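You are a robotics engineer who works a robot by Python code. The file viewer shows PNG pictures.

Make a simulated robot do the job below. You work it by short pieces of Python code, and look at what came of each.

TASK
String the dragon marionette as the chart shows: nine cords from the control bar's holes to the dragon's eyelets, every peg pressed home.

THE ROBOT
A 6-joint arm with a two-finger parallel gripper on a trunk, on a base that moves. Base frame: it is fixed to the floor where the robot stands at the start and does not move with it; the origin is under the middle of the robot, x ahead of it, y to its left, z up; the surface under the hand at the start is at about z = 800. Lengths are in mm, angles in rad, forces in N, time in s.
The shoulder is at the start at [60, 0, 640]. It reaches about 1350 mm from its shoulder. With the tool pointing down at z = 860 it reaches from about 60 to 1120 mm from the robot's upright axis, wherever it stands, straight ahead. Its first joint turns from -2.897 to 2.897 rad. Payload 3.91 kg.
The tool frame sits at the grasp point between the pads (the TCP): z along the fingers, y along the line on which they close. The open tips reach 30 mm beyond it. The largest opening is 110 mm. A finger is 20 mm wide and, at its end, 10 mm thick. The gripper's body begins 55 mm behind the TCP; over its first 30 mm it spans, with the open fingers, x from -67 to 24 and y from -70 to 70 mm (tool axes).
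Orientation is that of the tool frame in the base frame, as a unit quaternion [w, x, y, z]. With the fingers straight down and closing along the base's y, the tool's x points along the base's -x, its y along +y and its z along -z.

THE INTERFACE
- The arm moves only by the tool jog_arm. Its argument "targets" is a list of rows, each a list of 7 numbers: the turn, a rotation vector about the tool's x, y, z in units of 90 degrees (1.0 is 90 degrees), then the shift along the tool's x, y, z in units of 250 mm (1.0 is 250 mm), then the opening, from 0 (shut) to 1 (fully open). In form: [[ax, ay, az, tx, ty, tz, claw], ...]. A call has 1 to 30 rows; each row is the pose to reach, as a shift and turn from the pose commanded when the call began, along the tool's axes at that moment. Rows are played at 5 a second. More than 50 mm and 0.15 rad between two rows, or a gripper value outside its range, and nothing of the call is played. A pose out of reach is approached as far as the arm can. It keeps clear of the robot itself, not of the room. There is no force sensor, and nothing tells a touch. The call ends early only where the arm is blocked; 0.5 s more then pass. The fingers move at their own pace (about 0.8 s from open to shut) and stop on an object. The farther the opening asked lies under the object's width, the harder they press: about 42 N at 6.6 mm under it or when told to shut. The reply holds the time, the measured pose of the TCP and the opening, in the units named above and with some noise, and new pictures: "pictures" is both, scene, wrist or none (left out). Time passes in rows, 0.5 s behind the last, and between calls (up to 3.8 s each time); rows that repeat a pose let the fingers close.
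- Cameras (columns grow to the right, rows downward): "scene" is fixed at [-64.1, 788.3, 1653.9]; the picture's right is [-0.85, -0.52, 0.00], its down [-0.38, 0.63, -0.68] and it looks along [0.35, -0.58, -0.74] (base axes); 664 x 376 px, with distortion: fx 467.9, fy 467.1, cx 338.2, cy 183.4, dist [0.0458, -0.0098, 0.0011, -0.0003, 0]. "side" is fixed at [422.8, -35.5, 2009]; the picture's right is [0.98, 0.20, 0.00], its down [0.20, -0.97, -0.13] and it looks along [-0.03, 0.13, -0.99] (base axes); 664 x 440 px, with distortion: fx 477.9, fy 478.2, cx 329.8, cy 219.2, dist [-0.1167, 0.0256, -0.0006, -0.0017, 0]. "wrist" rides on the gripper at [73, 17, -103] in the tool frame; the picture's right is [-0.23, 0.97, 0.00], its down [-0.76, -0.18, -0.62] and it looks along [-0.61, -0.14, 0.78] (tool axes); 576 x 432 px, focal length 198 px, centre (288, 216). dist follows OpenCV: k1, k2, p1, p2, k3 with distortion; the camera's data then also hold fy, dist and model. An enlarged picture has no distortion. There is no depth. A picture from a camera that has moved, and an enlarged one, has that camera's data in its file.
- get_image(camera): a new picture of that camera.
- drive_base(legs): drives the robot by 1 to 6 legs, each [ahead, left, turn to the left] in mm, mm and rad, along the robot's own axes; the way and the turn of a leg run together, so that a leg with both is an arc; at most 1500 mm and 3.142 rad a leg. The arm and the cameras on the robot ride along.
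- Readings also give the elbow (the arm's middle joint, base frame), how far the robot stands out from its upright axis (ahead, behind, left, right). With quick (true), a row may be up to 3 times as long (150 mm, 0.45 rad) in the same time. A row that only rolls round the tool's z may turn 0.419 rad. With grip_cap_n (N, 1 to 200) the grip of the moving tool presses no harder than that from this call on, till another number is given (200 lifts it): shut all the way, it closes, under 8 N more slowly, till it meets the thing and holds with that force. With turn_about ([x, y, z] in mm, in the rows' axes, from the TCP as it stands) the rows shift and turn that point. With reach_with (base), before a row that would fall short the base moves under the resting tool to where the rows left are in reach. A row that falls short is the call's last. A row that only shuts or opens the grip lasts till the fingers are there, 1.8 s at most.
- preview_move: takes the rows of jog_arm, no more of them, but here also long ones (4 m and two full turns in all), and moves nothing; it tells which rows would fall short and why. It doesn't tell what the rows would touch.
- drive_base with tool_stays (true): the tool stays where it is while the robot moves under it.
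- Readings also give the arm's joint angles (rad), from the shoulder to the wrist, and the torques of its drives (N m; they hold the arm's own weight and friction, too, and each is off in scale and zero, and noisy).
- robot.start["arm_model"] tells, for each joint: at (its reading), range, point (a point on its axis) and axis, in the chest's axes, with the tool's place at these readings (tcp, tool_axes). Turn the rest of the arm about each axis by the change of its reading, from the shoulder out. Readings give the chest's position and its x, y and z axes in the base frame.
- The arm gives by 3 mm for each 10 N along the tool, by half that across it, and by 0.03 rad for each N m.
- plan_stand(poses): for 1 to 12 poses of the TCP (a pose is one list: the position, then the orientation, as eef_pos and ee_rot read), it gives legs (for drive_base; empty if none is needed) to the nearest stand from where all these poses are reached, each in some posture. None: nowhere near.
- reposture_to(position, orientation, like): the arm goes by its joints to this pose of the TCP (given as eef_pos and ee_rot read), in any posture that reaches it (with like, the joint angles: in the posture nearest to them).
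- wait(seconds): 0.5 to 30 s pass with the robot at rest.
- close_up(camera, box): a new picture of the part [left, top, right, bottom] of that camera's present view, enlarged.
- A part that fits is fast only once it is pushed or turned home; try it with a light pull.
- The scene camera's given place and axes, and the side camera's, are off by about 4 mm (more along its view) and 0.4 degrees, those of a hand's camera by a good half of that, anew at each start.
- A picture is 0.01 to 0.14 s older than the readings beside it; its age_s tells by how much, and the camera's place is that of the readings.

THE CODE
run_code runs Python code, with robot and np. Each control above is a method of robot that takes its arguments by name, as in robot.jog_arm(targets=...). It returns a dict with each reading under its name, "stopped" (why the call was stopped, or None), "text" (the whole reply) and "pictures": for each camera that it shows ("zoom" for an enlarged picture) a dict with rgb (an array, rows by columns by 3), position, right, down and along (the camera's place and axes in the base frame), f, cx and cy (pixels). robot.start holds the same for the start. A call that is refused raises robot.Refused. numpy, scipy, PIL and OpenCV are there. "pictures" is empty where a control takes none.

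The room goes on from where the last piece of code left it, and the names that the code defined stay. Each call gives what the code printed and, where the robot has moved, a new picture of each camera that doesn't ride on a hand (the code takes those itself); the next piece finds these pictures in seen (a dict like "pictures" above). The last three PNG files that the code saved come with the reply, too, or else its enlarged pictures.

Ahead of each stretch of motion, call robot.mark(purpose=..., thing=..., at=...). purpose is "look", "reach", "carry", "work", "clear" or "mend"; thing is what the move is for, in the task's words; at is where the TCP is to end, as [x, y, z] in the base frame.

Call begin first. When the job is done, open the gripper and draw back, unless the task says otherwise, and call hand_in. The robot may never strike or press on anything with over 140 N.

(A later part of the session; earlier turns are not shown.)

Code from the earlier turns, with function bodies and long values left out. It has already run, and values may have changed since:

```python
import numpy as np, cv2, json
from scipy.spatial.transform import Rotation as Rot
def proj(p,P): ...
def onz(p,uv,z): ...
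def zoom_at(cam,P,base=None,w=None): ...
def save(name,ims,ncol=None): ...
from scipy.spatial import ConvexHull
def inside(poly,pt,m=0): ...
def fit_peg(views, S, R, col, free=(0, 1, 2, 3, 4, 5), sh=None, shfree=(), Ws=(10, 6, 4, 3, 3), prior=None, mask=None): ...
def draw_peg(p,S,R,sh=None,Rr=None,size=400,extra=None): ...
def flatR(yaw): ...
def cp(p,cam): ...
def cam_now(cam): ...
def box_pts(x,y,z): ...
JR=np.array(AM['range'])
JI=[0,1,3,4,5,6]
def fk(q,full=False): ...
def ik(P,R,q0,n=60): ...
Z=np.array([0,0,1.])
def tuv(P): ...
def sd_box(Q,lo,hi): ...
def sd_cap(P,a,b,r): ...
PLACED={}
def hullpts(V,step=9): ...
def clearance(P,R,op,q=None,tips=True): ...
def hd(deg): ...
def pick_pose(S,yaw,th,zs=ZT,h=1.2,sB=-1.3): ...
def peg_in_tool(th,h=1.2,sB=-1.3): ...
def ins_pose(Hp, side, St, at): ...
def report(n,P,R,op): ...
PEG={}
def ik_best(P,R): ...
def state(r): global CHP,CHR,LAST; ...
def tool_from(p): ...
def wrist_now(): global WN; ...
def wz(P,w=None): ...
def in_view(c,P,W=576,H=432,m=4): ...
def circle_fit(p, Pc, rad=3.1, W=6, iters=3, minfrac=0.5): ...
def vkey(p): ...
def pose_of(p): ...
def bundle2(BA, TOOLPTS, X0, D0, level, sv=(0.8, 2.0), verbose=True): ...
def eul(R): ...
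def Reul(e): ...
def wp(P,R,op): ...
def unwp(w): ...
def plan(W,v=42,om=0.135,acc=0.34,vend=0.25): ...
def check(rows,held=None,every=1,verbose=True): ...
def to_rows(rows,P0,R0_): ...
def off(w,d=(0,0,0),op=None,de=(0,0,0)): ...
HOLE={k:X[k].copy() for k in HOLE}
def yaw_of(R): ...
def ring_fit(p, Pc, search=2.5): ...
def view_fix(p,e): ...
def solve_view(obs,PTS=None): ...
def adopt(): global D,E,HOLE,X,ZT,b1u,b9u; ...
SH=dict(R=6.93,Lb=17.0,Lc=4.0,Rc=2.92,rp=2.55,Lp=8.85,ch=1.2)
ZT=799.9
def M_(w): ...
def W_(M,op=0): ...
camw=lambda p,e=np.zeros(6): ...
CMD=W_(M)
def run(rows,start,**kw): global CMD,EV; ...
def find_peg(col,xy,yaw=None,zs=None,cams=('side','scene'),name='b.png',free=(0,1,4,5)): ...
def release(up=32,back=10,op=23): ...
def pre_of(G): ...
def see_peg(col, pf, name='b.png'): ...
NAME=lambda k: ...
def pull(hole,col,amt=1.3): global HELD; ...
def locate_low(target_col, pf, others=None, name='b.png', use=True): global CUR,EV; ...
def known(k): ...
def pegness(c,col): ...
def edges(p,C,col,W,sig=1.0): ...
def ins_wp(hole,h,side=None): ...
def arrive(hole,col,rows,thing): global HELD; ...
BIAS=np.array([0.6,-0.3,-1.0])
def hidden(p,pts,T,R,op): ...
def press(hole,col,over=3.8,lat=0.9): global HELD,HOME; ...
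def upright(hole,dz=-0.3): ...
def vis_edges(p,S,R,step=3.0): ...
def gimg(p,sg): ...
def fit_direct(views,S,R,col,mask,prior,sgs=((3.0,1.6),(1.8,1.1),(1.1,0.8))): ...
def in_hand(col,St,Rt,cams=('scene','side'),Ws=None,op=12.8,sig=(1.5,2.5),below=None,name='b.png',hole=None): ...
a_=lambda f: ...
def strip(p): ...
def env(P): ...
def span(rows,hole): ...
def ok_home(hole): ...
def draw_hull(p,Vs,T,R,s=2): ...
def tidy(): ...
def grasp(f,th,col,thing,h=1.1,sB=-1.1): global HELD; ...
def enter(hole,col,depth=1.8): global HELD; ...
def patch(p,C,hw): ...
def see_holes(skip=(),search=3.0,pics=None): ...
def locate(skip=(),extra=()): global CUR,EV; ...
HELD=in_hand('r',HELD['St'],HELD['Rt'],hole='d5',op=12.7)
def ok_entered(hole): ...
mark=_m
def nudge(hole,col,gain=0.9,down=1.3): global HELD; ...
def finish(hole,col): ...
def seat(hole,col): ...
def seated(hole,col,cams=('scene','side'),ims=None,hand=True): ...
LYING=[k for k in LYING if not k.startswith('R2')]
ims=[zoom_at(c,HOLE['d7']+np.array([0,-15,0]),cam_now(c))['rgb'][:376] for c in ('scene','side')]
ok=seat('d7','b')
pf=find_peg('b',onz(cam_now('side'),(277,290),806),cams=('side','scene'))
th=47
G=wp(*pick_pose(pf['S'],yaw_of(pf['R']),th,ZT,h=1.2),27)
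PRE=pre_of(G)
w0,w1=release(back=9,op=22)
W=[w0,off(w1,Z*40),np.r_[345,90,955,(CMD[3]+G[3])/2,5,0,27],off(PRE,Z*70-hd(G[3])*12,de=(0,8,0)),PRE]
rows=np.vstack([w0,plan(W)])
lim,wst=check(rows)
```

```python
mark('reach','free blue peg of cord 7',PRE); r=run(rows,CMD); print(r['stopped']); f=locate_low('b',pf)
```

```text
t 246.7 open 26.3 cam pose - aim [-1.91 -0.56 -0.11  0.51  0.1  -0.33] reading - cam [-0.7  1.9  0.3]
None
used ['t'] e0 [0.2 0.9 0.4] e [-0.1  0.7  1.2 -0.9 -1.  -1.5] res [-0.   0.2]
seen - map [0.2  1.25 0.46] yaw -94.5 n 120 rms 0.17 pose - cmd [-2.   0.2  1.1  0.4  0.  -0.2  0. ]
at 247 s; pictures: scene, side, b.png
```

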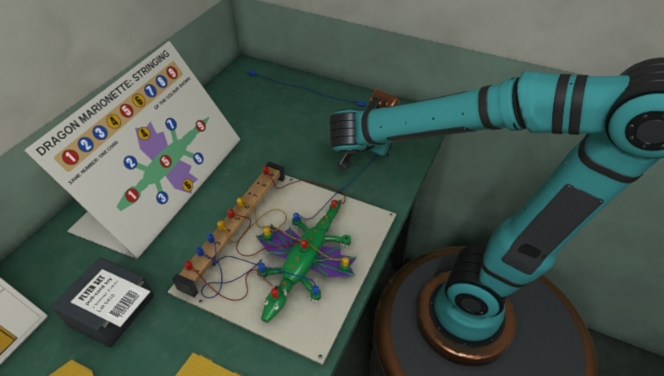

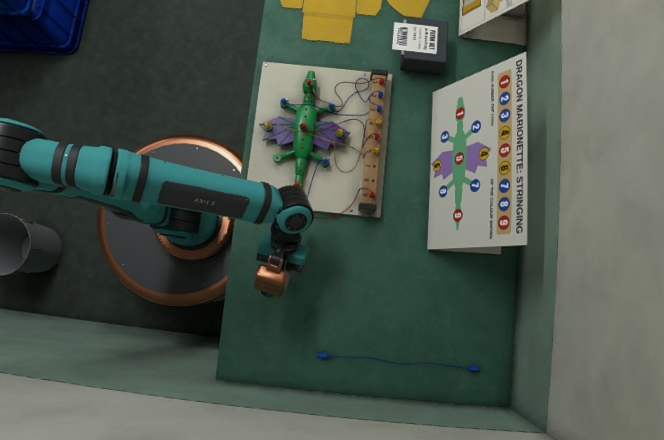

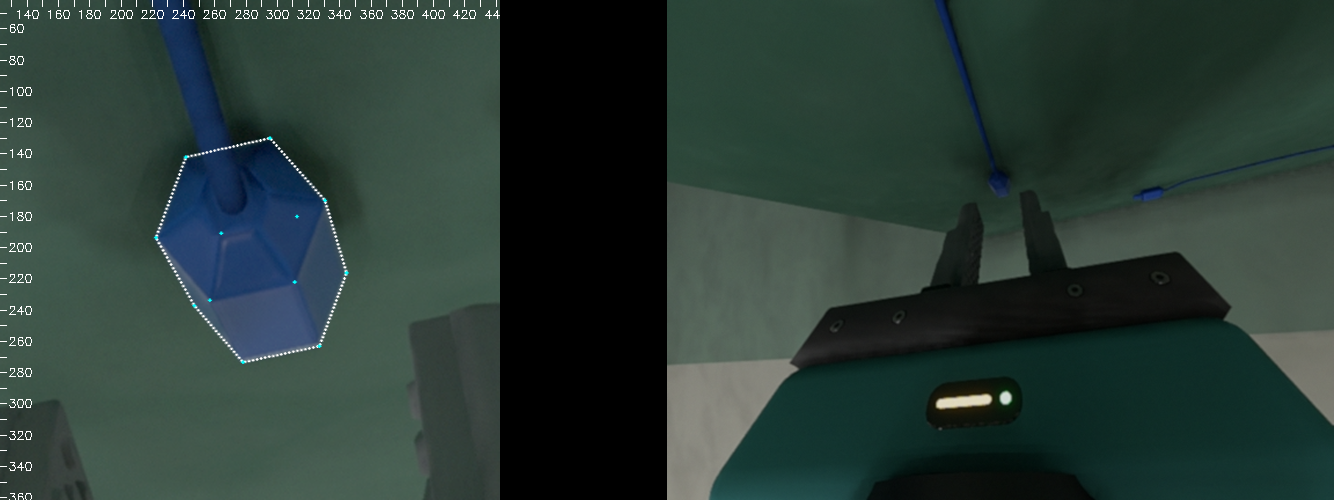

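```python
ok=grasp(pf,th,'b','free blue peg of cord 7'); print(ok)
I=ins_wp('b7',HELD,-42); PRE=off(I,Z*14.5+BIAS)
W=[CMD,off(CMD,Z*65-hd(CMD[3])*40,de=(0,7,0)),np.r_[350,70,925,-78,-12,0,0],np.r_[400,215,925,-58,22,0,0],np.r_[440,272,915,-46,37,0,0],off(PRE,Z*32),PRE]
rows=plan(W,v=34); lim,wst=check(rows); print(wst); print(span(rows,'d7')); print(np.round(rows[::2]))
```

```text
t 248.4 open 12.0 cam pose - aim [-1.54 -0.53  2.85  0.52  0.04 -0.39] reading - cam [-0.1  0.2 -1.6]
in hand [-3.53 -0.1  37.49] along 29.65 tilt 43.4 ay -0.005 n [194] scores [np.float64(1.3), np.float64(1.3)] spread 0.03
planned [-3.64 -0.   37.44] finger corner to shoulder 1.0 tip past the axis 4.7
True
rows 18 lim 0.17 dq 0.12 q6 1.30 end q [-0.14  0.16  1.83  0.56  1.68  0.78] [(9.8, 'tip', 'table', 0), (25.1, 'finger', 'table', 0), (37.5, 'block', 'bar', 17), (40.4, 'cam', 'table', 0)]
{'body': (49.0, 'pegs', 17), 'block': (37.5, 'bar', 17), 'hinge': (73.5, 'chart', 17), 'cam': (40.4, 'table', 0), 'tip': (9.8, 'table', 0), 'finger': (25.1, 'table', 0), 'wrist': (82.8, 'table', 0), 'fore': (105.0, 'chart', 17), 'upper': (99.9, 'table', 17)}
[322. 308. 286. 264. 241. 219. 198. 178. 159. 140. 125. 115. 112. 115. 126. 136. 132. 130.]
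[[307. -74. 813. -94. -46.   0.   0.]
 [313. -39. 857. -92. -39.   0.   0.]
 [329.  13. 896. -86. -26.   0.   0.]
 [349.  67. 916. -79. -13.   0.   0.]
 [368. 122. 924. -71.   0.   0.   0.]
 [388. 179. 925. -63.  14.   0.   0.]
 [413. 232. 922. -54.  26.   0.   0.]
 [452. 270. 910. -45.  39.   0.   0.]
 [479. 269. 874. -42.  43.   0.   0.]]
at 248 s; pictures: scene, side, b.png
```

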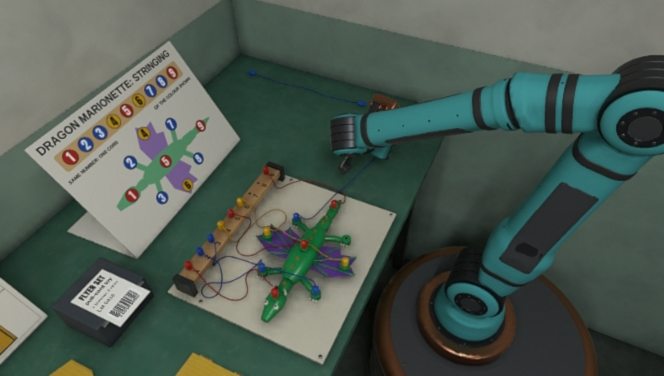

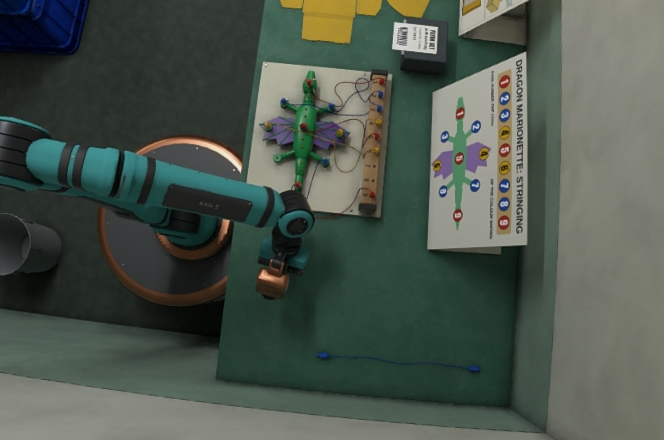

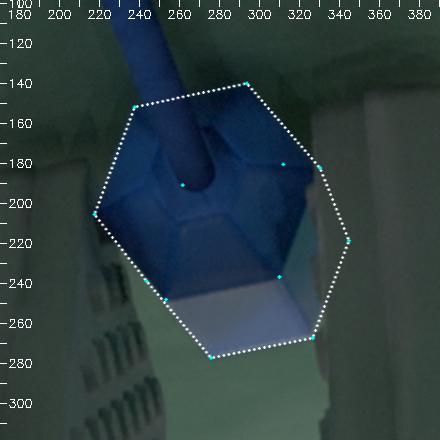

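```python
arrive('b7','b',rows,'blue peg of cord 7 to bar hole 7')
ims=[zoom_at(c,HOLE['b7']+np.array([-25,-20,0]),cam_now(c))['rgb'][:376] for c in ('scene','side')]; save('c.png',ims)
```

```text
t 252.5 open 12.0 cam pose - aim [ 0.58  2.78 -0.06  0.27 -0.16  0.22] reading - cam [ 0.3 -0.2  1.2]
marks d8 n3 n6 e [ 0.2 -0.8  0.8 -0.5  1.  -1.1] sd [0.11 0.16 0.36] res 0.18
pose - cmd [ 0.79  2.02  0.72  0.15 -0.14  0.13  0.  ]
in hand [-3.05 -0.07 37.19] along 29.51 tilt 42.4 ay -0.004 n [187, 162, 73] scores [np.float64(1.38), np.float64(1.38)] spread 0.01
shoulder-hole [ 1.32  1.83 14.77] tip-hole [1.21 1.9  5.93] lean deg [-0.8  0.5]
[0.27, -33.19, -0.04, -18.9, 0.58, 0.74, -0.02]
at 252 s; pictures: scene, side, b.png, a.png, c.png
```

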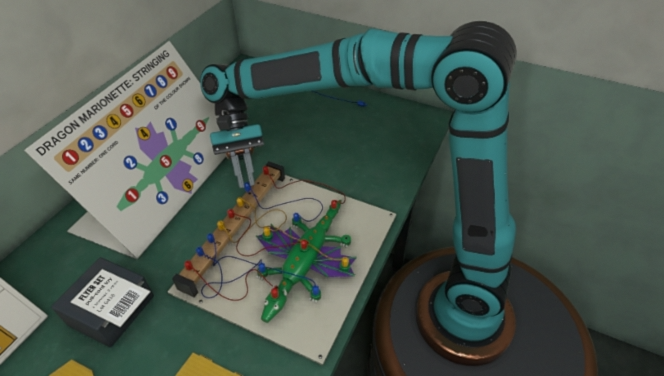

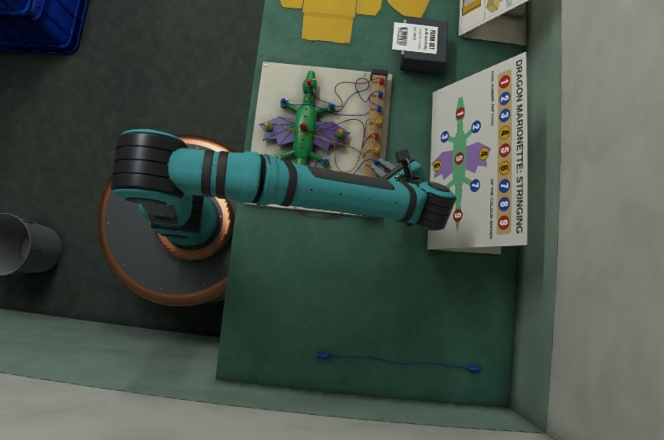

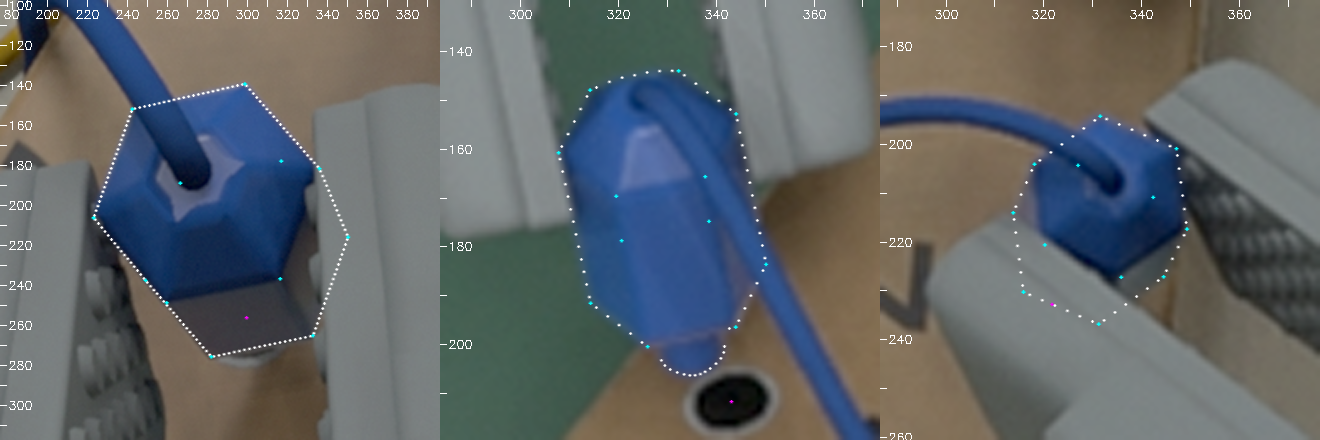

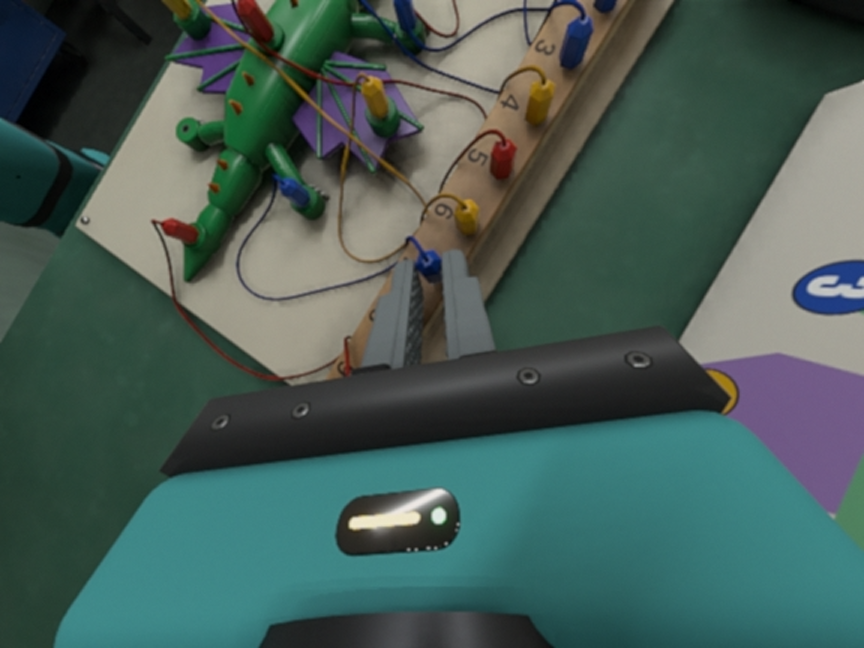

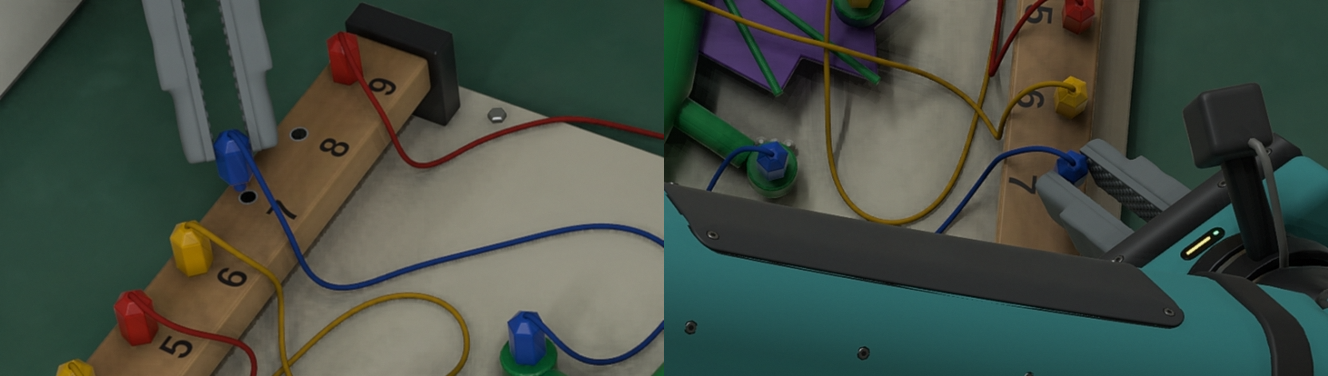

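```python
ok=seat('b7','b'); print(ok)
```

```text
--enter
t 253.3 open 12.0 cam pose - aim [-1.28  1.09  0.12 -0.14 -0.01 -0.08] reading - cam [1.  0.6 1.3]
marks d8 n3 n6 e [ 1.1  0.3  0.9 -0.2  0.2 -1.1] sd [0.1  0.15 0.34] res 0.23
pose - cmd [-0.17  1.37  1.03 -0.22 -0.01 -0.1   0.  ] expected [-0.01  1.08  0.95]
in hand [-3.27  0.09 37.  ] along 29.14 tilt 43.4 ay 0.005 n [192, 145, 74] scores [np.float64(1.34), np.float64(1.34), np.float64(1.34)] spread 0.01
shoulder-hole [0.16 0.22 7.12] tip-hole [ 0.28  0.15 -1.73] lean deg [ 0.8 -0.5]
[2.33, -30.53, -0.58, -17.24, -0.21, 0.33, -0.03]
entered True
--press
shift [ 0.   -0.29  0.  ]
t 254.2 open 12.0 cam pose - aim [-0.81  1.41  6.19 -0.15  0.45  0.04] reading - cam [ 1.1 -1.2 -0.6]
marks d8 n3 n6 e [ 0.7 -0.  -0.4  0.3 -1.7 -1.2] sd [0.1  0.14 0.33] res 0.13
pose - cmd [-0.08  1.44  5.8  -0.14  0.39  0.14  0.  ]
in hand [-3.34 -0.1  37.23] along 29.28 tilt 43.6 ay -0.003 n [195, 146, 76] scores [np.float64(1.36), np.float64(1.36), np.float64(1.36)] spread 0.02
shoulder-hole [ 0.05 -0.05 -0.11] tip-hole [ 0.11 -0.13 -8.96] lean deg [ 0.4 -0.5]
[3.51, -24.15, -0.46, -13.14, -2.14, -0.69, -0.04]
home True
--pull
t 254.8 open 12.0 cam pose - aim [-0.12  2.49 -1.21 -0.18  0.09 -0.18] reading - cam [ 0.5 -2.2 -0.2]
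marks d8 n6 e [ 0.1 -1.1 -0.2 -0.3  0.9 -1.2] sd [0.19 0.26 0.63] res 0.11
pose - cmd [-0.02  1.39 -1.36 -0.29  0.12 -0.24  0.  ] rise [ 0.05 -0.05 -0.06]
in hand [-3.18 -0.08 37.2 ] along 29.36 tilt 43.0 ay -0.002 n [197, 147, 74] scores [np.float64(1.36), np.float64(1.36), np.float64(1.35)] spread 0.01
shoulder-hole [ 0.04 -0.04 -0.03] tip-hole [ 0.05 -0.12 -8.88] lean deg [ 0.1 -0.5]
[2.66, -32.98, -0.55, -20.6, 0.27, 0.45, -0.16]
home True
True
at 255 s; pictures: scene, side, b.png
```

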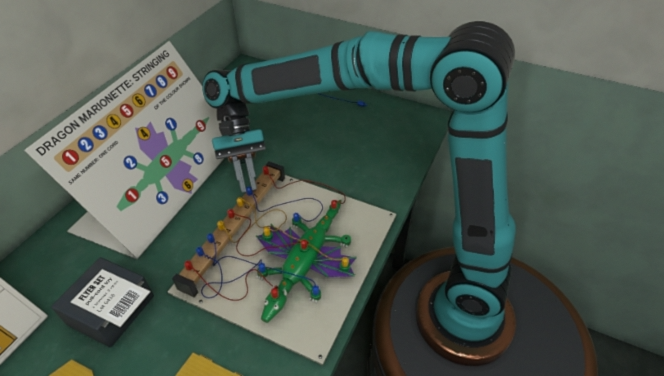

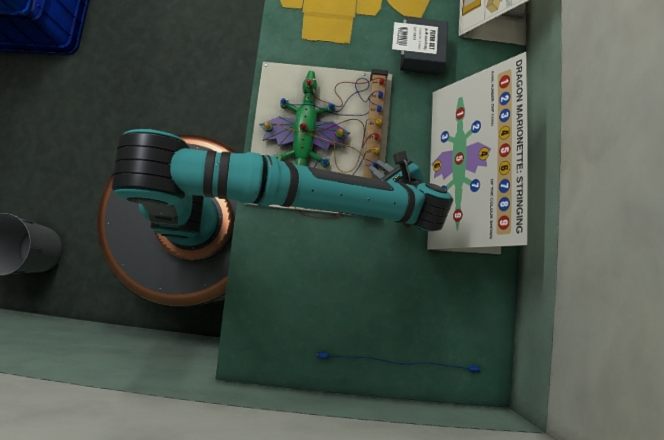

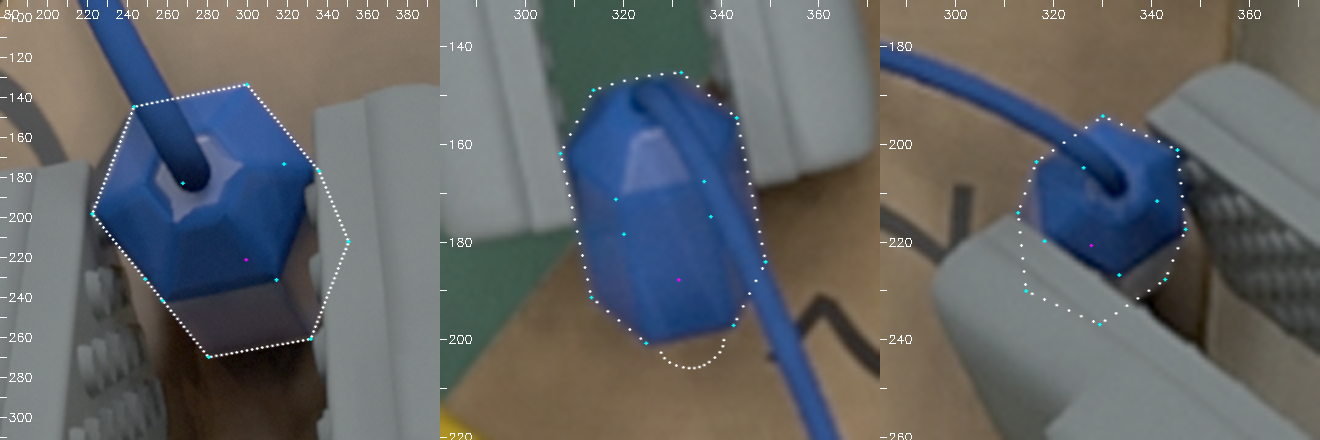

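```python
pf=find_peg('b',PEG['B4b'][0]-hd(PEG['B4b'][1])*9,yaw=PEG['B4b'][1],cams=('side',))
for th in (47,50):
    G=wp(*pick_pose(pf['S'],yaw_of(pf['R']),th,ZT,h=1.2),27); report('pick %d'%th,*unwp(G),27)
    St,at=peg_in_tool(th)
    for side in (-70,-84,-95,-105,-115):
        report('  d8 %d'%side,*ins_pose(HOLE['d8'],side,St,at),22)
    for side in (-5,-16,-25,-35):
        report('  b8 %d'%side,*ins_pose(HOLE['b8'],side,St,at),20)
print(np.round(JR[JI],2))
```

```text
peg [ 836.  -170.6  805.9] yaw 6.6 pitch -0.0 n [53] rms 0.25
pick 47 [ 0.35  0.35  1.7   0.83  0.47 -1.11] lim 0.86 [(1.2, 'tip', 'table'), (15.7, 'wrist', 'wall'), (16.2, 'finger', 'table'), (24.2, 'body', 'wall')]
  d8 -70 [-0.07 -0.37  2.41  0.73  1.4   1.05] lim 0.15 [(4.1, 'tip', 'dragon'), (4.6, 'block', 'board'), (21.4, 'finger', 'dragon'), (27.1, 'body', 'pegs')]
  d8 -84 [-0.05 -0.45  2.46  0.79  1.29  1.22] lim 0.10 [(4.1, 'tip', 'dragon'), (4.6, 'block', 'board'), (23.8, 'finger', 'dragon'), (28.2, 'body', 'pegs')]
  d8 -95 [-0.06 -0.52  2.5   0.82  1.18  1.38] lim 0.07 [(4.1, 'tip', 'dragon'), (4.6, 'block', 'board'), (23.8, 'finger', 'dragon'), (36.2, 'body', 'pegs')]
  d8 -105 [-0.08 -0.58  2.53  0.83  1.06  1.54] lim 0.04 [(3.4, 'tip', 'dragon'), (4.6, 'block', 'board'), (23.8, 'finger', 'dragon'), (47.6, 'body', 'pegs')]
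  d8 -115 [-0.14 -0.64  2.55  0.8   0.93  1.75] lim 0.01 [(2.1, 'tip', 'dragon'), (4.6, 'block', 'board'), (23.8, 'finger', 'dragon'), (52.7, 'hinge', 'board')]
  b8 -5 [-0.21  0.25  1.73  0.21  1.88  0.29] lim 0.13 [(0.6, 'tip', 'bar'), (10.2, 'finger', 'pegs'), (12.1, 'block', 'chart'), (19.8, 'hinge', 'chart')]
  b8 -16 [-0.17  0.23  1.76  0.31  1.84  0.42] lim 0.17 [(0.6, 'tip', 'bar'), (5.4, 'finger', 'pegs'), (15.8, 'block', 'chart'), (28.0, 'hinge', 'chart')]
  b8 -25 [-0.14  0.21  1.79  0.39  1.79  0.53] lim 0.21 [(0.6, 'tip', 'bar'), (1.2, 'finger', 'pegs'), (22.8, 'block', 'chart'), (39.0, 'hinge', 'chart')]
  b8 -35 [-0.1   0.18  1.82  0.47  1.73  0.65] lim 0.27 [(-3.8, 'finger', 'pegs'), (0.6, 'tip', 'bar'), (34.5, 'block', 'chart'), (54.3, 'body', 'bar')]
pick 50 [ 0.36  0.34  1.73  0.98  0.44 -1.25] lim 0.84 [(1.2, 'tip', 'table'), (15.3, 'finger', 'table'), (15.7, 'wrist', 'wall'), (21.6, 'cam', 'table')]
  d8 -70 [-0.1  -0.38  2.4   0.69  1.38  1.09] lim 0.16 [(4.4, 'tip', 'dragon'), (10.4, 'block', 'board'), (21.8, 'finger', 'dragon'), (30.8, 'body', 'pegs')]
  d8 -84 [-0.08 -0.45  2.45  0.74  1.26  1.27] lim 0.12 [(4.4, 'tip', 'dragon'), (10.4, 'block', 'board'), (24.2, 'finger', 'dragon'), (31.1, 'body', 'pegs')]
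  d8 -95 [-0.09 -0.52  2.48  0.76  1.16  1.43] lim 0.08 [(4.4, 'tip', 'dragon'), (10.4, 'block', 'board'), (24.2, 'finger', 'dragon'), (38.0, 'body', 'pegs')]
  d8 -105 [-0.12 -0.58  2.51  0.76  1.05  1.61] lim 0.05 [(3.1, 'tip', 'dragon'), (10.4, 'block', 'board'), (24.2, 'finger', 'dragon'), (48.5, 'body', 'pegs')]
  d8 -115 [-0.17 -0.63  2.54  0.72  0.93  1.82] lim 0.03 [(1.9, 'tip', 'dragon'), (10.4, 'block', 'board'), (23.8, 'finger', 'dragon'), (59.7, 'body', 'pegs')]
  b8 -5 [-0.21  0.23  1.74  0.2   1.84  0.29] lim 0.17 [(0.6, 'tip', 'bar'), (10.0, 'finger', 'pegs'), (16.7, 'block', 'chart'), (27.6, 'hinge', 'chart')]
  b8 -16 [-0.17  0.21  1.77  0.29  1.8   0.43] lim 0.21 [(0.6, 'tip', 'bar'), (5.5, 'finger', 'pegs'), (20.4, 'block', 'chart'), (35.5, 'hinge', 'chart')]
  b8 -25 [-0.14  0.19  1.79  0.37  1.76  0.54] lim 0.25 [(0.6, 'tip', 'bar'), (1.4, 'finger', 'pegs'), (27.3, 'block', 'chart'), (46.4, 'hinge', 'chart')]
  b8 -35 [-0.11  0.17  1.83  0.44  1.7   0.65] lim 0.31 [(-3.4, 'finger', 'pegs'), (0.6, 'tip', 'bar'), (39.0, 'block', 'chart'), (56.9, 'body', 'bar')]
[[-2.86  2.86]
 [-1.47  2.06]
 [ 0.03  2.57]
 [-2.86  2.86]
 [-2.01  2.01]
 [-3.    3.  ]]
at 255 s; pictures: b.png
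```

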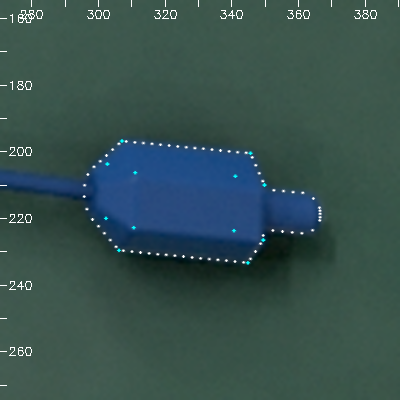

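```python
for th in (47,50):
    G=wp(*pick_pose(PEG['B4a'][0],PEG['B4a'][1],th,ZT,h=1.2),27); report('pick B4a %d'%th,*unwp(G),27)
for dy in (0,4,8):
    G=wp(*pick_pose(pf['S'],yaw_of(pf['R'])+dy,48,ZT,h=1.2),27); report('pick B4b +%d'%dy,*unwp(G),27)
z=robot.close_up(camera='side',box=[300,280,600,440])['pictures']['zoom']; save('a.png',[np.clip(z['rgb']*1.8,0,255).astype(np.uint8)])
c=cam_now('side')
print(onz(c,(400,397),800),onz(c,(511,407),800),onz(c,(300,387),800))
```

```text
pick B4a 47 [ 0.38  0.3   1.77 -0.36  1.81  2.71] lim 0.20 [(1.2, 'tip', 'table'), (15.5, 'wrist', 'wall'), (16.2, 'finger', 'table'), (23.6, 'body', 'wall')]
pick B4a 50 [ 0.37  0.32  1.77 -0.38  1.85  2.71] lim 0.16 [(1.2, 'tip', 'table'), (15.3, 'finger', 'table'), (15.5, 'wrist', 'wall'), (21.6, 'cam', 'table')]
pick B4b +0 [ 0.36  0.35  1.71  0.88  0.45 -1.15] lim 0.85 [(1.2, 'tip', 'table'), (15.7, 'wrist', 'wall'), (15.9, 'finger', 'table'), (24.2, 'body', 'wall')]
pick B4b +4 [ 0.37  0.36  1.7   0.92  0.52 -1.25] lim 0.87 [(1.2, 'tip', 'table'), (3.0, 'wrist', 'wall'), (15.9, 'finger', 'table'), (16.0, 'body', 'wall')]
pick B4b +8 [ 0.38  0.37  1.68  0.95  0.58 -1.32] lim 0.88 [(-9.7, 'wrist', 'wall'), (1.2, 'tip', 'table'), (8.1, 'body', 'wall'), (8.3, 'fore', 'wall')]
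[ 660.545 -276.283  800.   ] [ 943.093 -248.995  800.   ] [ 412.868 -302.306  800.   ]
at 255 s; pictures: a.png
```

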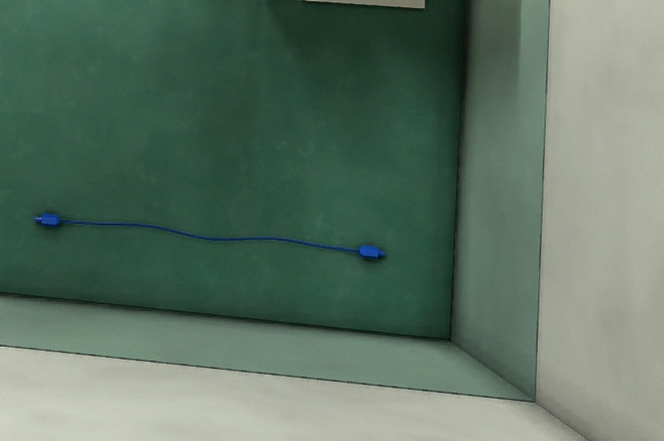

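```python
th=50
pf0=pf; pf=dict(pf0); pf['R']=flatR(np.radians(yaw_of(pf0['R'])-2.5)); pf['S']=pf0['S']-pf0['R'][:,2]*7+pf['R'][:,2]*7
G=wp(*pick_pose(pf['S'],yaw_of(pf['R']),th,ZT,h=1.2),27); PRE=pre_of(G)
w0,w1=release(back=4,op=22)
W=[w0,off(w1,Z*35),np.r_[540,90,955,-30,10,0,27],np.r_[700,-90,945,-8,-22,0,27],off(PRE,Z*65-hd(G[3])*14,de=(0,8,0)),PRE]
rows=np.vstack([w0,plan(W)]); lim,wst=check(rows); print(wst); print(np.round(rows[::2],0))
q=np.array(LAST['joint angles'])
for w in rows[::2]:
    q,e=ik(*unwp(w),q); print(np.round(q[JI],2))
```

```text
rows 20 lim 0.27 dq 0.24 q6 0.41 end q [ 0.35  0.32  1.73  0.91  0.41 -1.15] [(1.4, 'tip', 'bar', 0), (14.6, 'finger', 'pegs', 0), (23.8, 'wrist', 'wall', 19), (27.1, 'body', 'wall', 19)]
{'body': (27.1, 'wall', 19), 'block': (32.8, 'bar', 0), 'hinge': (69.7, 'chart', 0), 'cam': (37.6, 'table', 19), 'tip': (1.4, 'bar', 0), 'finger': (14.6, 'pegs', 0), 'wrist': (23.8, 'wall', 19), 'fore': (41.7, 'wall', 19), 'upper': (71.0, 'table', 19)}
[[ 479.  268.  853.  -42.   43.   -0.   22.]
 [ 484.  257.  892.  -41.   41.   -0.   22.]
 [ 506.  194.  934.  -37.   29.   -0.   24.]
 [ 535.  121.  946.  -32.   16.   -0.   26.]
 [ 578.   52.  951.  -25.    3.   -0.   27.]
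 [ 629.  -10.  949.  -18.   -8.    0.   27.]
 [ 684.  -68.  941.  -11.  -19.    0.   27.]
 [ 742. -120.  923.   -4.  -29.    0.   27.]
 [ 798. -160.  882.    2.  -41.    0.   27.]
 [ 824. -172.  831.    4.  -49.    0.   27.]]
[-0.14  0.16  1.85  0.54  1.66  0.77]
[-0.13  0.14  1.79  0.52  1.71  0.79]
[-0.08  0.1   1.7   0.34  1.72  0.72]
[-0.03  0.08  1.67  0.15  1.63  0.57]
[0.04 0.08 1.65 0.02 1.47 0.4 ]
[ 0.11  0.09  1.63 -0.03  1.28  0.21]
[ 0.19  0.13  1.62  0.    1.07 -0.  ]
[ 0.27  0.18  1.62  0.14  0.83 -0.27]
[ 0.33  0.26  1.64  0.43  0.6  -0.64]
[ 0.35  0.31  1.72  0.82  0.44 -1.06]
at 255 s; pictures: none, as the robot has not moved
```

```python
mark('reach','blue peg of cord 8',PRE); r=run(rows,CMD); print(r['stopped']); f=locate_low('b',pf0); print(r['joint torques'])
```

```text
t 260.4 open 27.3 cam pose - aim [-0.13  0.88  1.77 -0.28  0.22  0.02] reading - cam [ 0.6 -0.7 -0.5]
None
used ['t'] e0 [ 0.  -0.5 -0.5] e [ 0.3 -0.2  0.4  0.2 -1.5  1.5] res [0.1 0.2]
seen - map [-2.43  0.01  0.8 ] yaw 6.4 n 109 rms 0.23 pose - cmd [ 0.2  0.7  2.2 -0.2  0.1  0.   0. ]
[1.21, -42.52, 0.65, -20.7, 0.34, -0.25, -0.04]
at 260 s; pictures: scene, side, b.png
```

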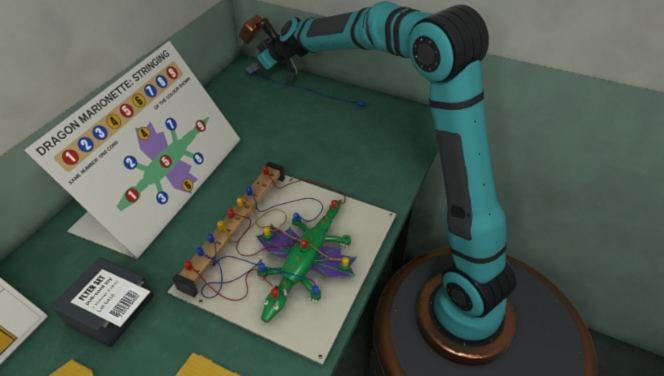

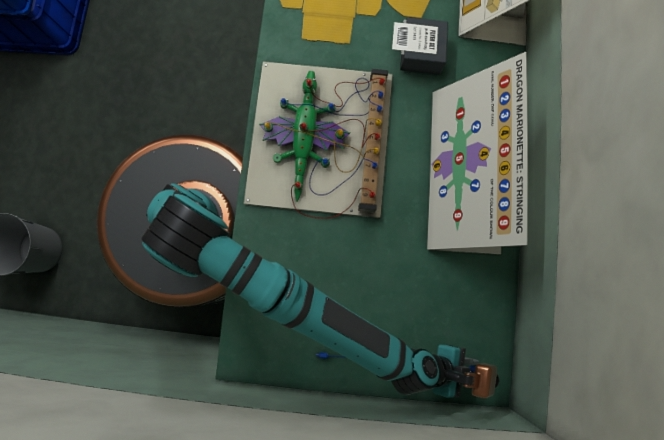

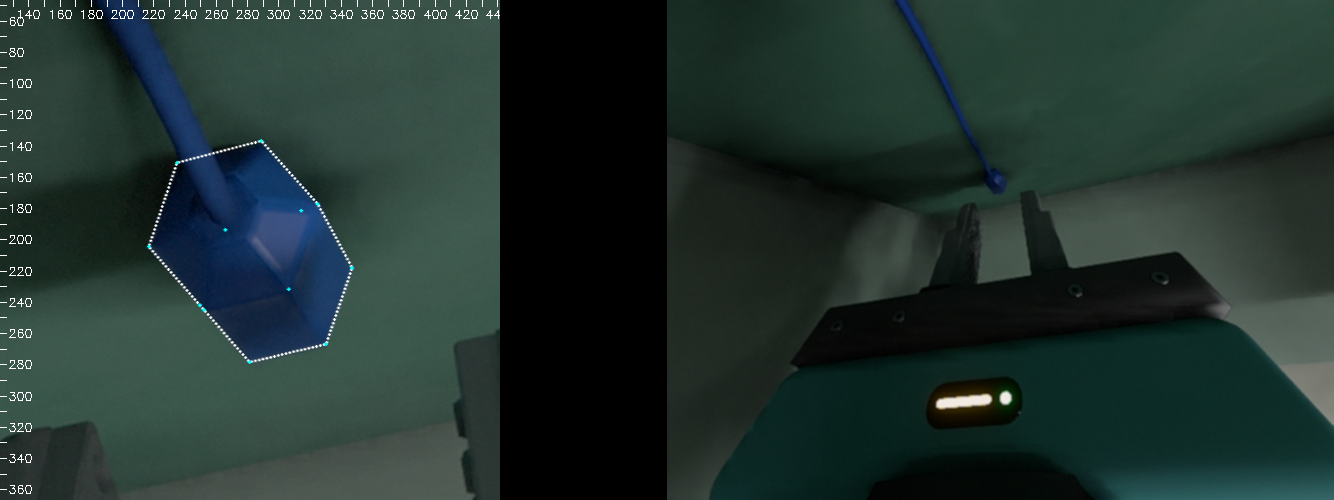

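```python
ok=grasp(pf,th,'b','blue peg of cord 8'); print(ok)
LYING[:]=[]
I=ins_wp('d8',HELD,-101); PRE=off(I,Z*14.5+BIAS)
W=[CMD,off(CMD,Z*70-hd(CMD[3])*45+np.array([0,8,0]),de=(-2,7,0)),np.r_[600,-100,945,-25,-18,0,0],np.r_[350,30,955,-70,14,0,0],np.r_[255,190,945,-95,35,0,0],off(PRE,Z*50),PRE]
rows=plan(W,v=36); lim,wst=check(rows); print(wst); print(np.round(rows[::2]))
q=np.array(LAST['joint angles'])
for w in rows[::2]:
    q,e=ik(*unwp(w),q); print(np.round(q[JI],2))
report('in',*unwp(off(I,-Z*4)),12)
pv=robot.preview_move(targets=to_rows(np.vstack([rows[2::2],off(I,-Z*5)]),*unwp(CMD))); print(pv['text'][:600])
```

```text
t 262.0 open 12.6 cam pose - aim [0.22 1.   1.83 0.19 0.09 0.09] reading - cam [ 0.6  0.8 -0.9]
in hand [-3.28 -0.07 36.07] along 29.64 tilt 40.3 ay 0.002 n [198] scores [np.float64(1.32), np.float64(1.32)] spread 0.15
planned [-2.72 -0.   37.54] finger corner to shoulder 0.3 tip past the axis 6.2
True
rows 27 lim 0.08 dq 0.24 q6 0.41 end q [-0.11 -0.56  2.49  0.76  1.11  1.56] [(9.2, 'tip', 'table', 0), (22.3, 'block', 'board', 26), (23.6, 'finger', 'table', 0), (25.4, 'wrist', 'wall', 0)]
{'body': (28.1, 'wall', 0), 'block': (22.3, 'board', 26), 'hinge': (72.4, 'wall', 0), 'cam': (32.2, 'table', 0), 'tip': (9.2, 'table', 0), 'finger': (23.6, 'table', 0), 'wrist': (25.4, 'wall', 0), 'fore': (43.4, 'wall', 0), 'upper': (69.1, 'table', 0)}
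[[ 826. -171.  813.    4.  -49.    0.    0.]
 [ 787. -163.  856.    0.  -43.    0.    0.]
 [ 730. -146.  893.   -6.  -35.    0.    0.]
 [ 668. -124.  918.  -15.  -27.    0.    0.]
 [ 605.  -98.  935.  -25.  -19.    0.    0.]
 [ 541.  -68.  945.  -36.  -11.    0.    0.]
 [ 479.  -37.  950.  -47.   -2.    0.    0.]
 [ 418.   -2.  952.  -58.    6.    0.    0.]
 [ 361.   41.  952.  -69.   14.    0.    0.]
 [ 314.   93.  951.  -80.   22.    0.    0.]
 [ 278.  153.  945.  -89.   30.    0.    0.]
 [ 248.  212.  923.  -97.   37.    0.    0.]
 [ 236.  245.  867. -101.   40.    0.    0.]
 [ 235.  248.  838. -101.   40.    0.    0.]]
[ 0.35  0.32  1.74  0.88  0.41 -1.12]
[ 0.33  0.24  1.74  0.51  0.49 -0.71]
[ 0.3   0.15  1.74  0.18  0.65 -0.3 ]
[ 0.26  0.07  1.76 -0.    0.84  0.01]
[ 0.22  0.01  1.78 -0.08  1.04  0.24]
[ 0.2  -0.05  1.8  -0.08  1.22  0.45]
[ 0.19 -0.11  1.85 -0.03  1.37  0.64]
[ 0.19 -0.18  1.91  0.07  1.48  0.82]
[ 0.19 -0.27  1.99  0.2   1.54  1.  ]
[ 0.17 -0.36  2.09  0.36  1.56  1.19]
[ 0.11 -0.46  2.19  0.52  1.49  1.38]
[-0.   -0.55  2.31  0.66  1.35  1.56]
[-0.1  -0.57  2.44  0.73  1.16  1.6 ]
[-0.11 -0.56  2.49  0.76  1.11  1.56]
in [-0.11 -0.55  2.51  0.77  1.08  1.53] lim 0.05 [(-1.6, 'tip', 'dragon'), (4.8, 'block', 'board'), (18.6, 'finger', 'dragon'), (39.6, 'body', 'pegs')]
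every row is in reach
at 262 s; pictures: scene, side, b.png
```

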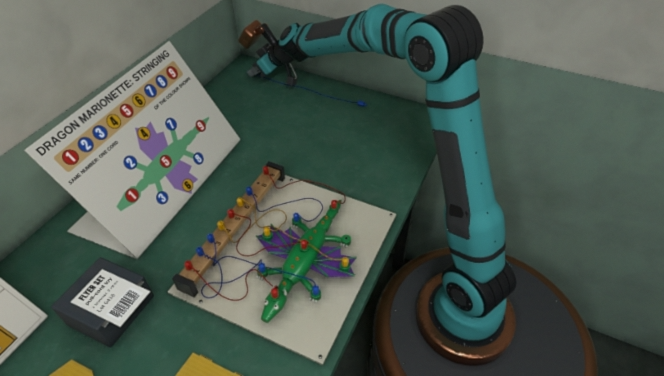

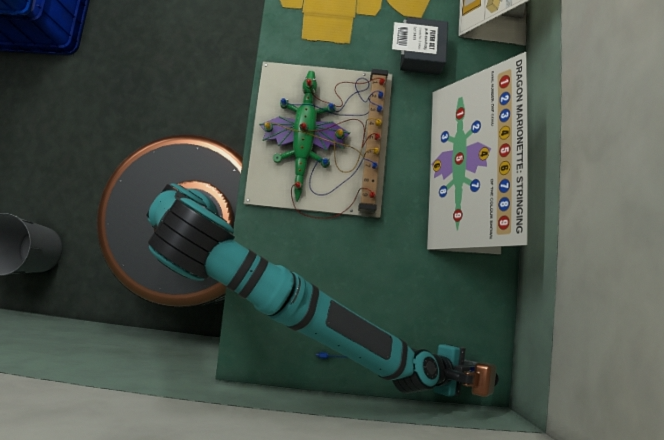

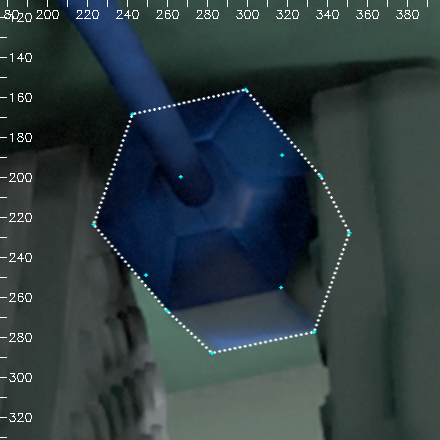

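```python
W=[CMD,off(CMD,Z*70-hd(CMD[3])*45+np.array([0,8,0]),de=(-6,6,0)),np.r_[620,-110,945,-48,-24,0,0],np.r_[370,10,955,-94,8,0,0],np.r_[255,190,945,-102,33,0,0],off(PRE,Z*50),PRE]
rows=plan(W,v=38); lim,wst=check(rows); print(wst); print(np.round(rows[::2]))
q=np.array(LAST['joint angles'])
for w in rows[::2]:
    q,e=ik(*unwp(w),q); print(np.round(q[JI],2))
pv=robot.preview_move(targets=to_rows(np.vstack([rows[2::2],off(I,-Z*5)]),*unwp(CMD))); print(pv['text'][:600])
```

```text
rows 27 lim 0.08 dq 0.35 q6 0.40 end q [-0.11 -0.56  2.49  0.76  1.11  1.56] [(9.7, 'tip', 'table', 0), (22.3, 'block', 'board', 26), (24.1, 'finger', 'table', 0), (27.5, 'wrist', 'wall', 0)]
{'body': (28.7, 'wall', 0), 'block': (22.3, 'board', 26), 'hinge': (72.7, 'board', 26), 'cam': (32.4, 'table', 0), 'tip': (9.7, 'table', 0), 'finger': (24.1, 'table', 0), 'wrist': (27.5, 'wall', 0), 'fore': (45.5, 'wall', 0), 'upper': (69.5, 'table', 0)}
[[ 826. -171.  814.    3.  -49.    0.    0.]
 [ 785. -163.  859.   -5.  -44.    0.    0.]
 [ 730. -147.  897.  -18.  -37.    0.    0.]
 [ 679. -130.  919.  -32.  -31.    0.    0.]
 [ 623. -108.  935.  -45.  -24.    0.    0.]
 [ 562.  -81.  945.  -58.  -17.    0.    0.]
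 [ 497.  -51.  950.  -71.   -8.    0.    0.]
 [ 433.  -15.  952.  -82.    0.    0.    0.]
 [ 373.   29.  952.  -91.    9.    0.    0.]
 [ 324.   84.  951.  -97.   18.    0.    0.]
 [ 284.  146.  945. -100.   27.    0.    0.]
 [ 250.  208.  925. -102.   35.    0.    0.]
 [ 236.  245.  869. -101.   40.    0.    0.]
 [ 235.  248.  838. -101.   40.    0.    0.]]
[ 0.35  0.32  1.74  0.87  0.4  -1.1 ]
[ 0.32  0.23  1.75  0.39  0.44 -0.53]
[ 0.26  0.14  1.76 -0.05  0.59  0.08]
[ 0.21  0.08  1.76 -0.24  0.8   0.47]
[ 0.18  0.03  1.76 -0.28  1.01  0.72]
[ 0.16 -0.02  1.78 -0.23  1.19  0.92]
[ 0.16 -0.09  1.83 -0.13  1.33  1.1 ]
[ 0.18 -0.18  1.91  0.01  1.41  1.26]
[ 0.18 -0.29  2.    0.16  1.45  1.39]
[ 0.16 -0.39  2.1   0.32  1.45  1.49]
[ 0.09 -0.49  2.19  0.47  1.41  1.58]
[-0.02 -0.57  2.3   0.62  1.31  1.65]
[-0.1  -0.58  2.43  0.73  1.16  1.61]
[-0.11 -0.56  2.49  0.76  1.11  1.56]
every row is in reach
at 262 s; pictures: scene, side
```

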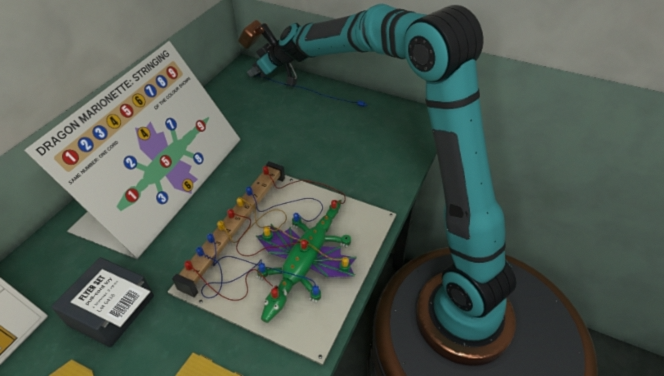

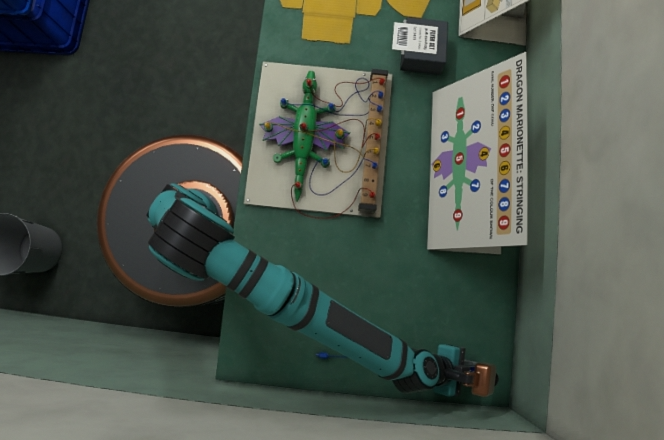

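```python
arrive('d8','b',rows,'blue peg of cord 8 to the near rear foot')
ims=[zoom_at(c,HOLE['d8']+np.array([15,-20,0]),cam_now(c))['rgb'][:376] for c in ('scene','side')]; save('c.png',ims)
```

```text
t 268.6 open 12.6 cam pose - aim [-3.04 -0.6   1.15 -0.11 -0.38 -0.17] reading - cam [ 0.9 -0.4  0.6]
marks  e [0. 0. 0. 0. 0. 0.] sd [1. 1. 1.] res 0.00
pose - cmd [-3.04 -0.6   1.15 -0.11 -0.38 -0.17  0.  ]
in hand [-3.62  0.07 37.05] along 30.59 tilt 40.3 ay 0.014 n [197, 124] scores [np.float64(1.22), np.float64(1.22)] spread 0.03
shoulder-hole [-2.21 -0.59 13.7 ] tip-hole [-2.13 -0.67  4.85] lean deg [ 0.6 -0.5]
[0.49, 8.03, -0.75, -19.53, 0.9, 0.25, -0.08]
at 269 s; pictures: scene, side, b.png, a.png, c.png
```

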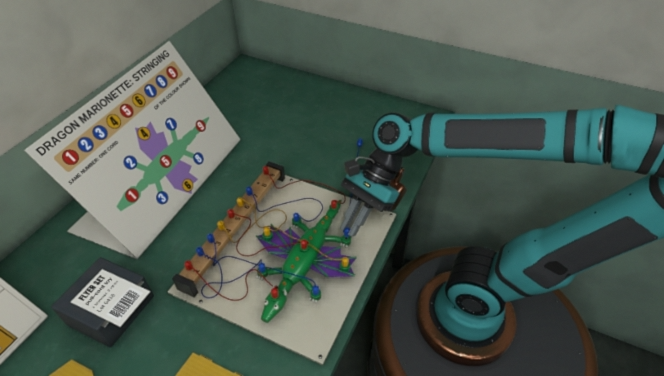

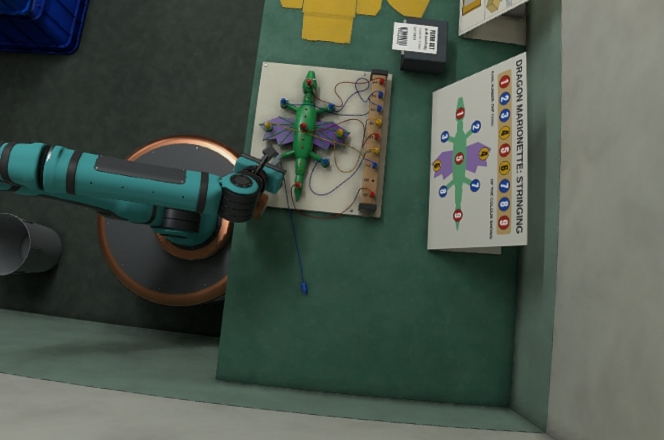

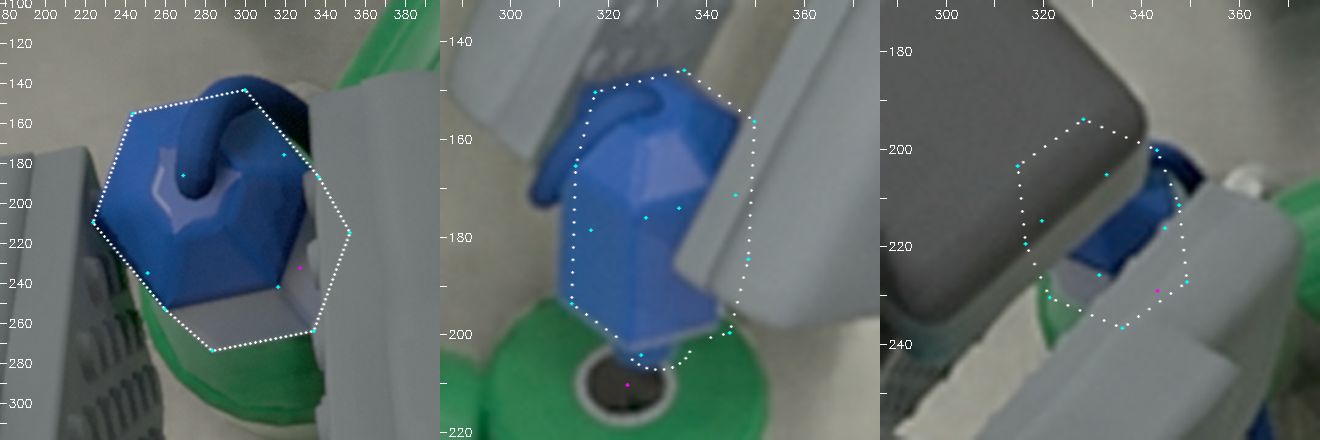

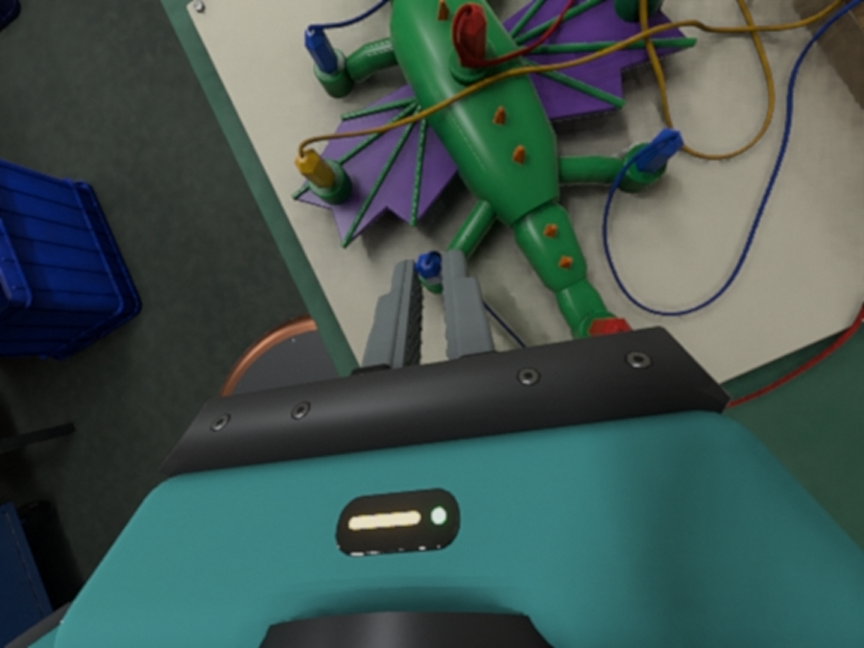

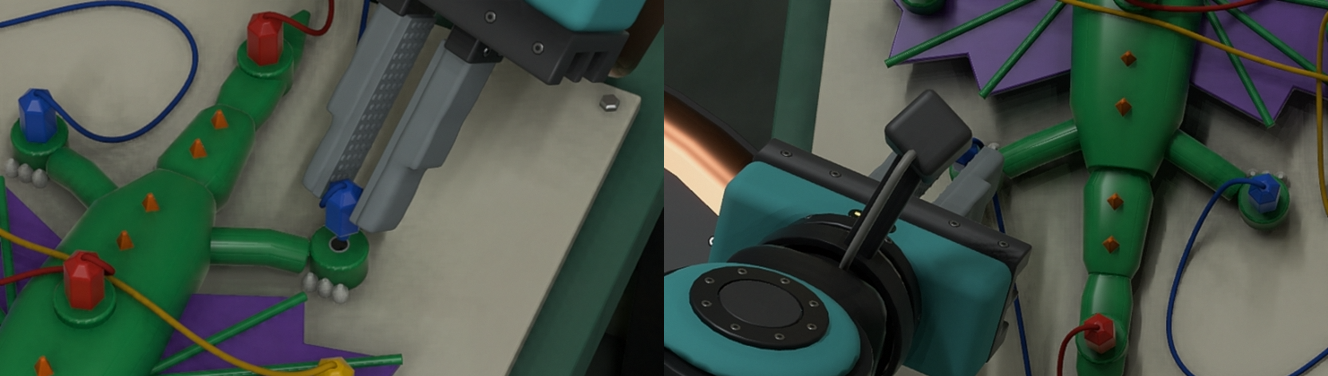

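```python
SEAT={}
import io,contextlib
for k in ('d3','d5','d6','d7'):
    SEAT[k]=seated(k,PLACED[k])
def see_seated(ims=None):
    c=cp(WN,'wrist'); T,R=tool_from(WN); out=[]; pts={}
    body=proj(c,T+box_pts((-20,22),(-56,56),(-85,-55))@R.T); body=body[ConvexHull(body).vertices]
    for k,g in SEAT.items():
        C=g['S']-g['R'][:,2]*10
        if not in_view(c,C,m=14) or inside(body,proj(c,C),14): continue
        z=wz(C); pc=cp(z,'wrist'); al=(C-pc['position'])/np.linalg.norm(C-pc['position'])
        pr=lambda S2,R2:np.r_[((S2-g['S'])@al)/0.5,Rot.from_matrix(R2@g['R'].T).as_rotvec()/0.004]
        mk=lambda p,C_:C_[:,0]<18
        try:
            f=fit_peg([pc],g['S'],g['R'],PLACED[k],free=(0,1,2),Ws=(12,8,5,3),prior=lambda S2,R2:(S2-g['S'])/2.0,mask=mk,sh=SH)
            f=fit_direct([pc],f['S'],g['R'],PLACED[k],mk,pr)
        except Exception as ex: print(k,ex); continue
        if ims is not None: ims.append(draw_peg(pc,f['S'],f['R'],Rr=70,size=300))
        out.append(('wrist',strip(z),'p'+k,proj(pc,f['S']-f['R'][:,2]*10),0.7)); pts['p'+k]=C
    return out,pts
ims=[]; o,p_=see_seated(ims); save('c.png',ims)
e,sd_,res_=solve_view(o,p_); print([x[2] for x in o],np.round(e,2),np.round(sd_,2),np.round(res_,1))
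```

```text
d3 b shoulder [-0.07 -0.07 -0.36] lean [0.9 0.6] n [157, 111] score 1.56
d5 r shoulder [-0.07 -0.21 -0.24] lean [0.4 1.7] n [178, 128] score 1.45
d6 y shoulder [-0.09 -0.15 -0.29] lean [1.  1.6] n [177, 130] score 1.63
d7 b shoulder [ 0.03 -0.1  -0.01] lean [-0.4  1.3] n [166, 108] score 1.54
['pd3', 'pd5', 'pd6', 'pd7'] [ 1.46 -0.07 -0.89  1.2   0.88  0.26] [0.15 0.1  0.19 1.26 1.47 0.93] [ 0.  -0.4  0.4  1.3 -0.4 -0.   0.  -0.7]
at 269 s; pictures: c.png
```

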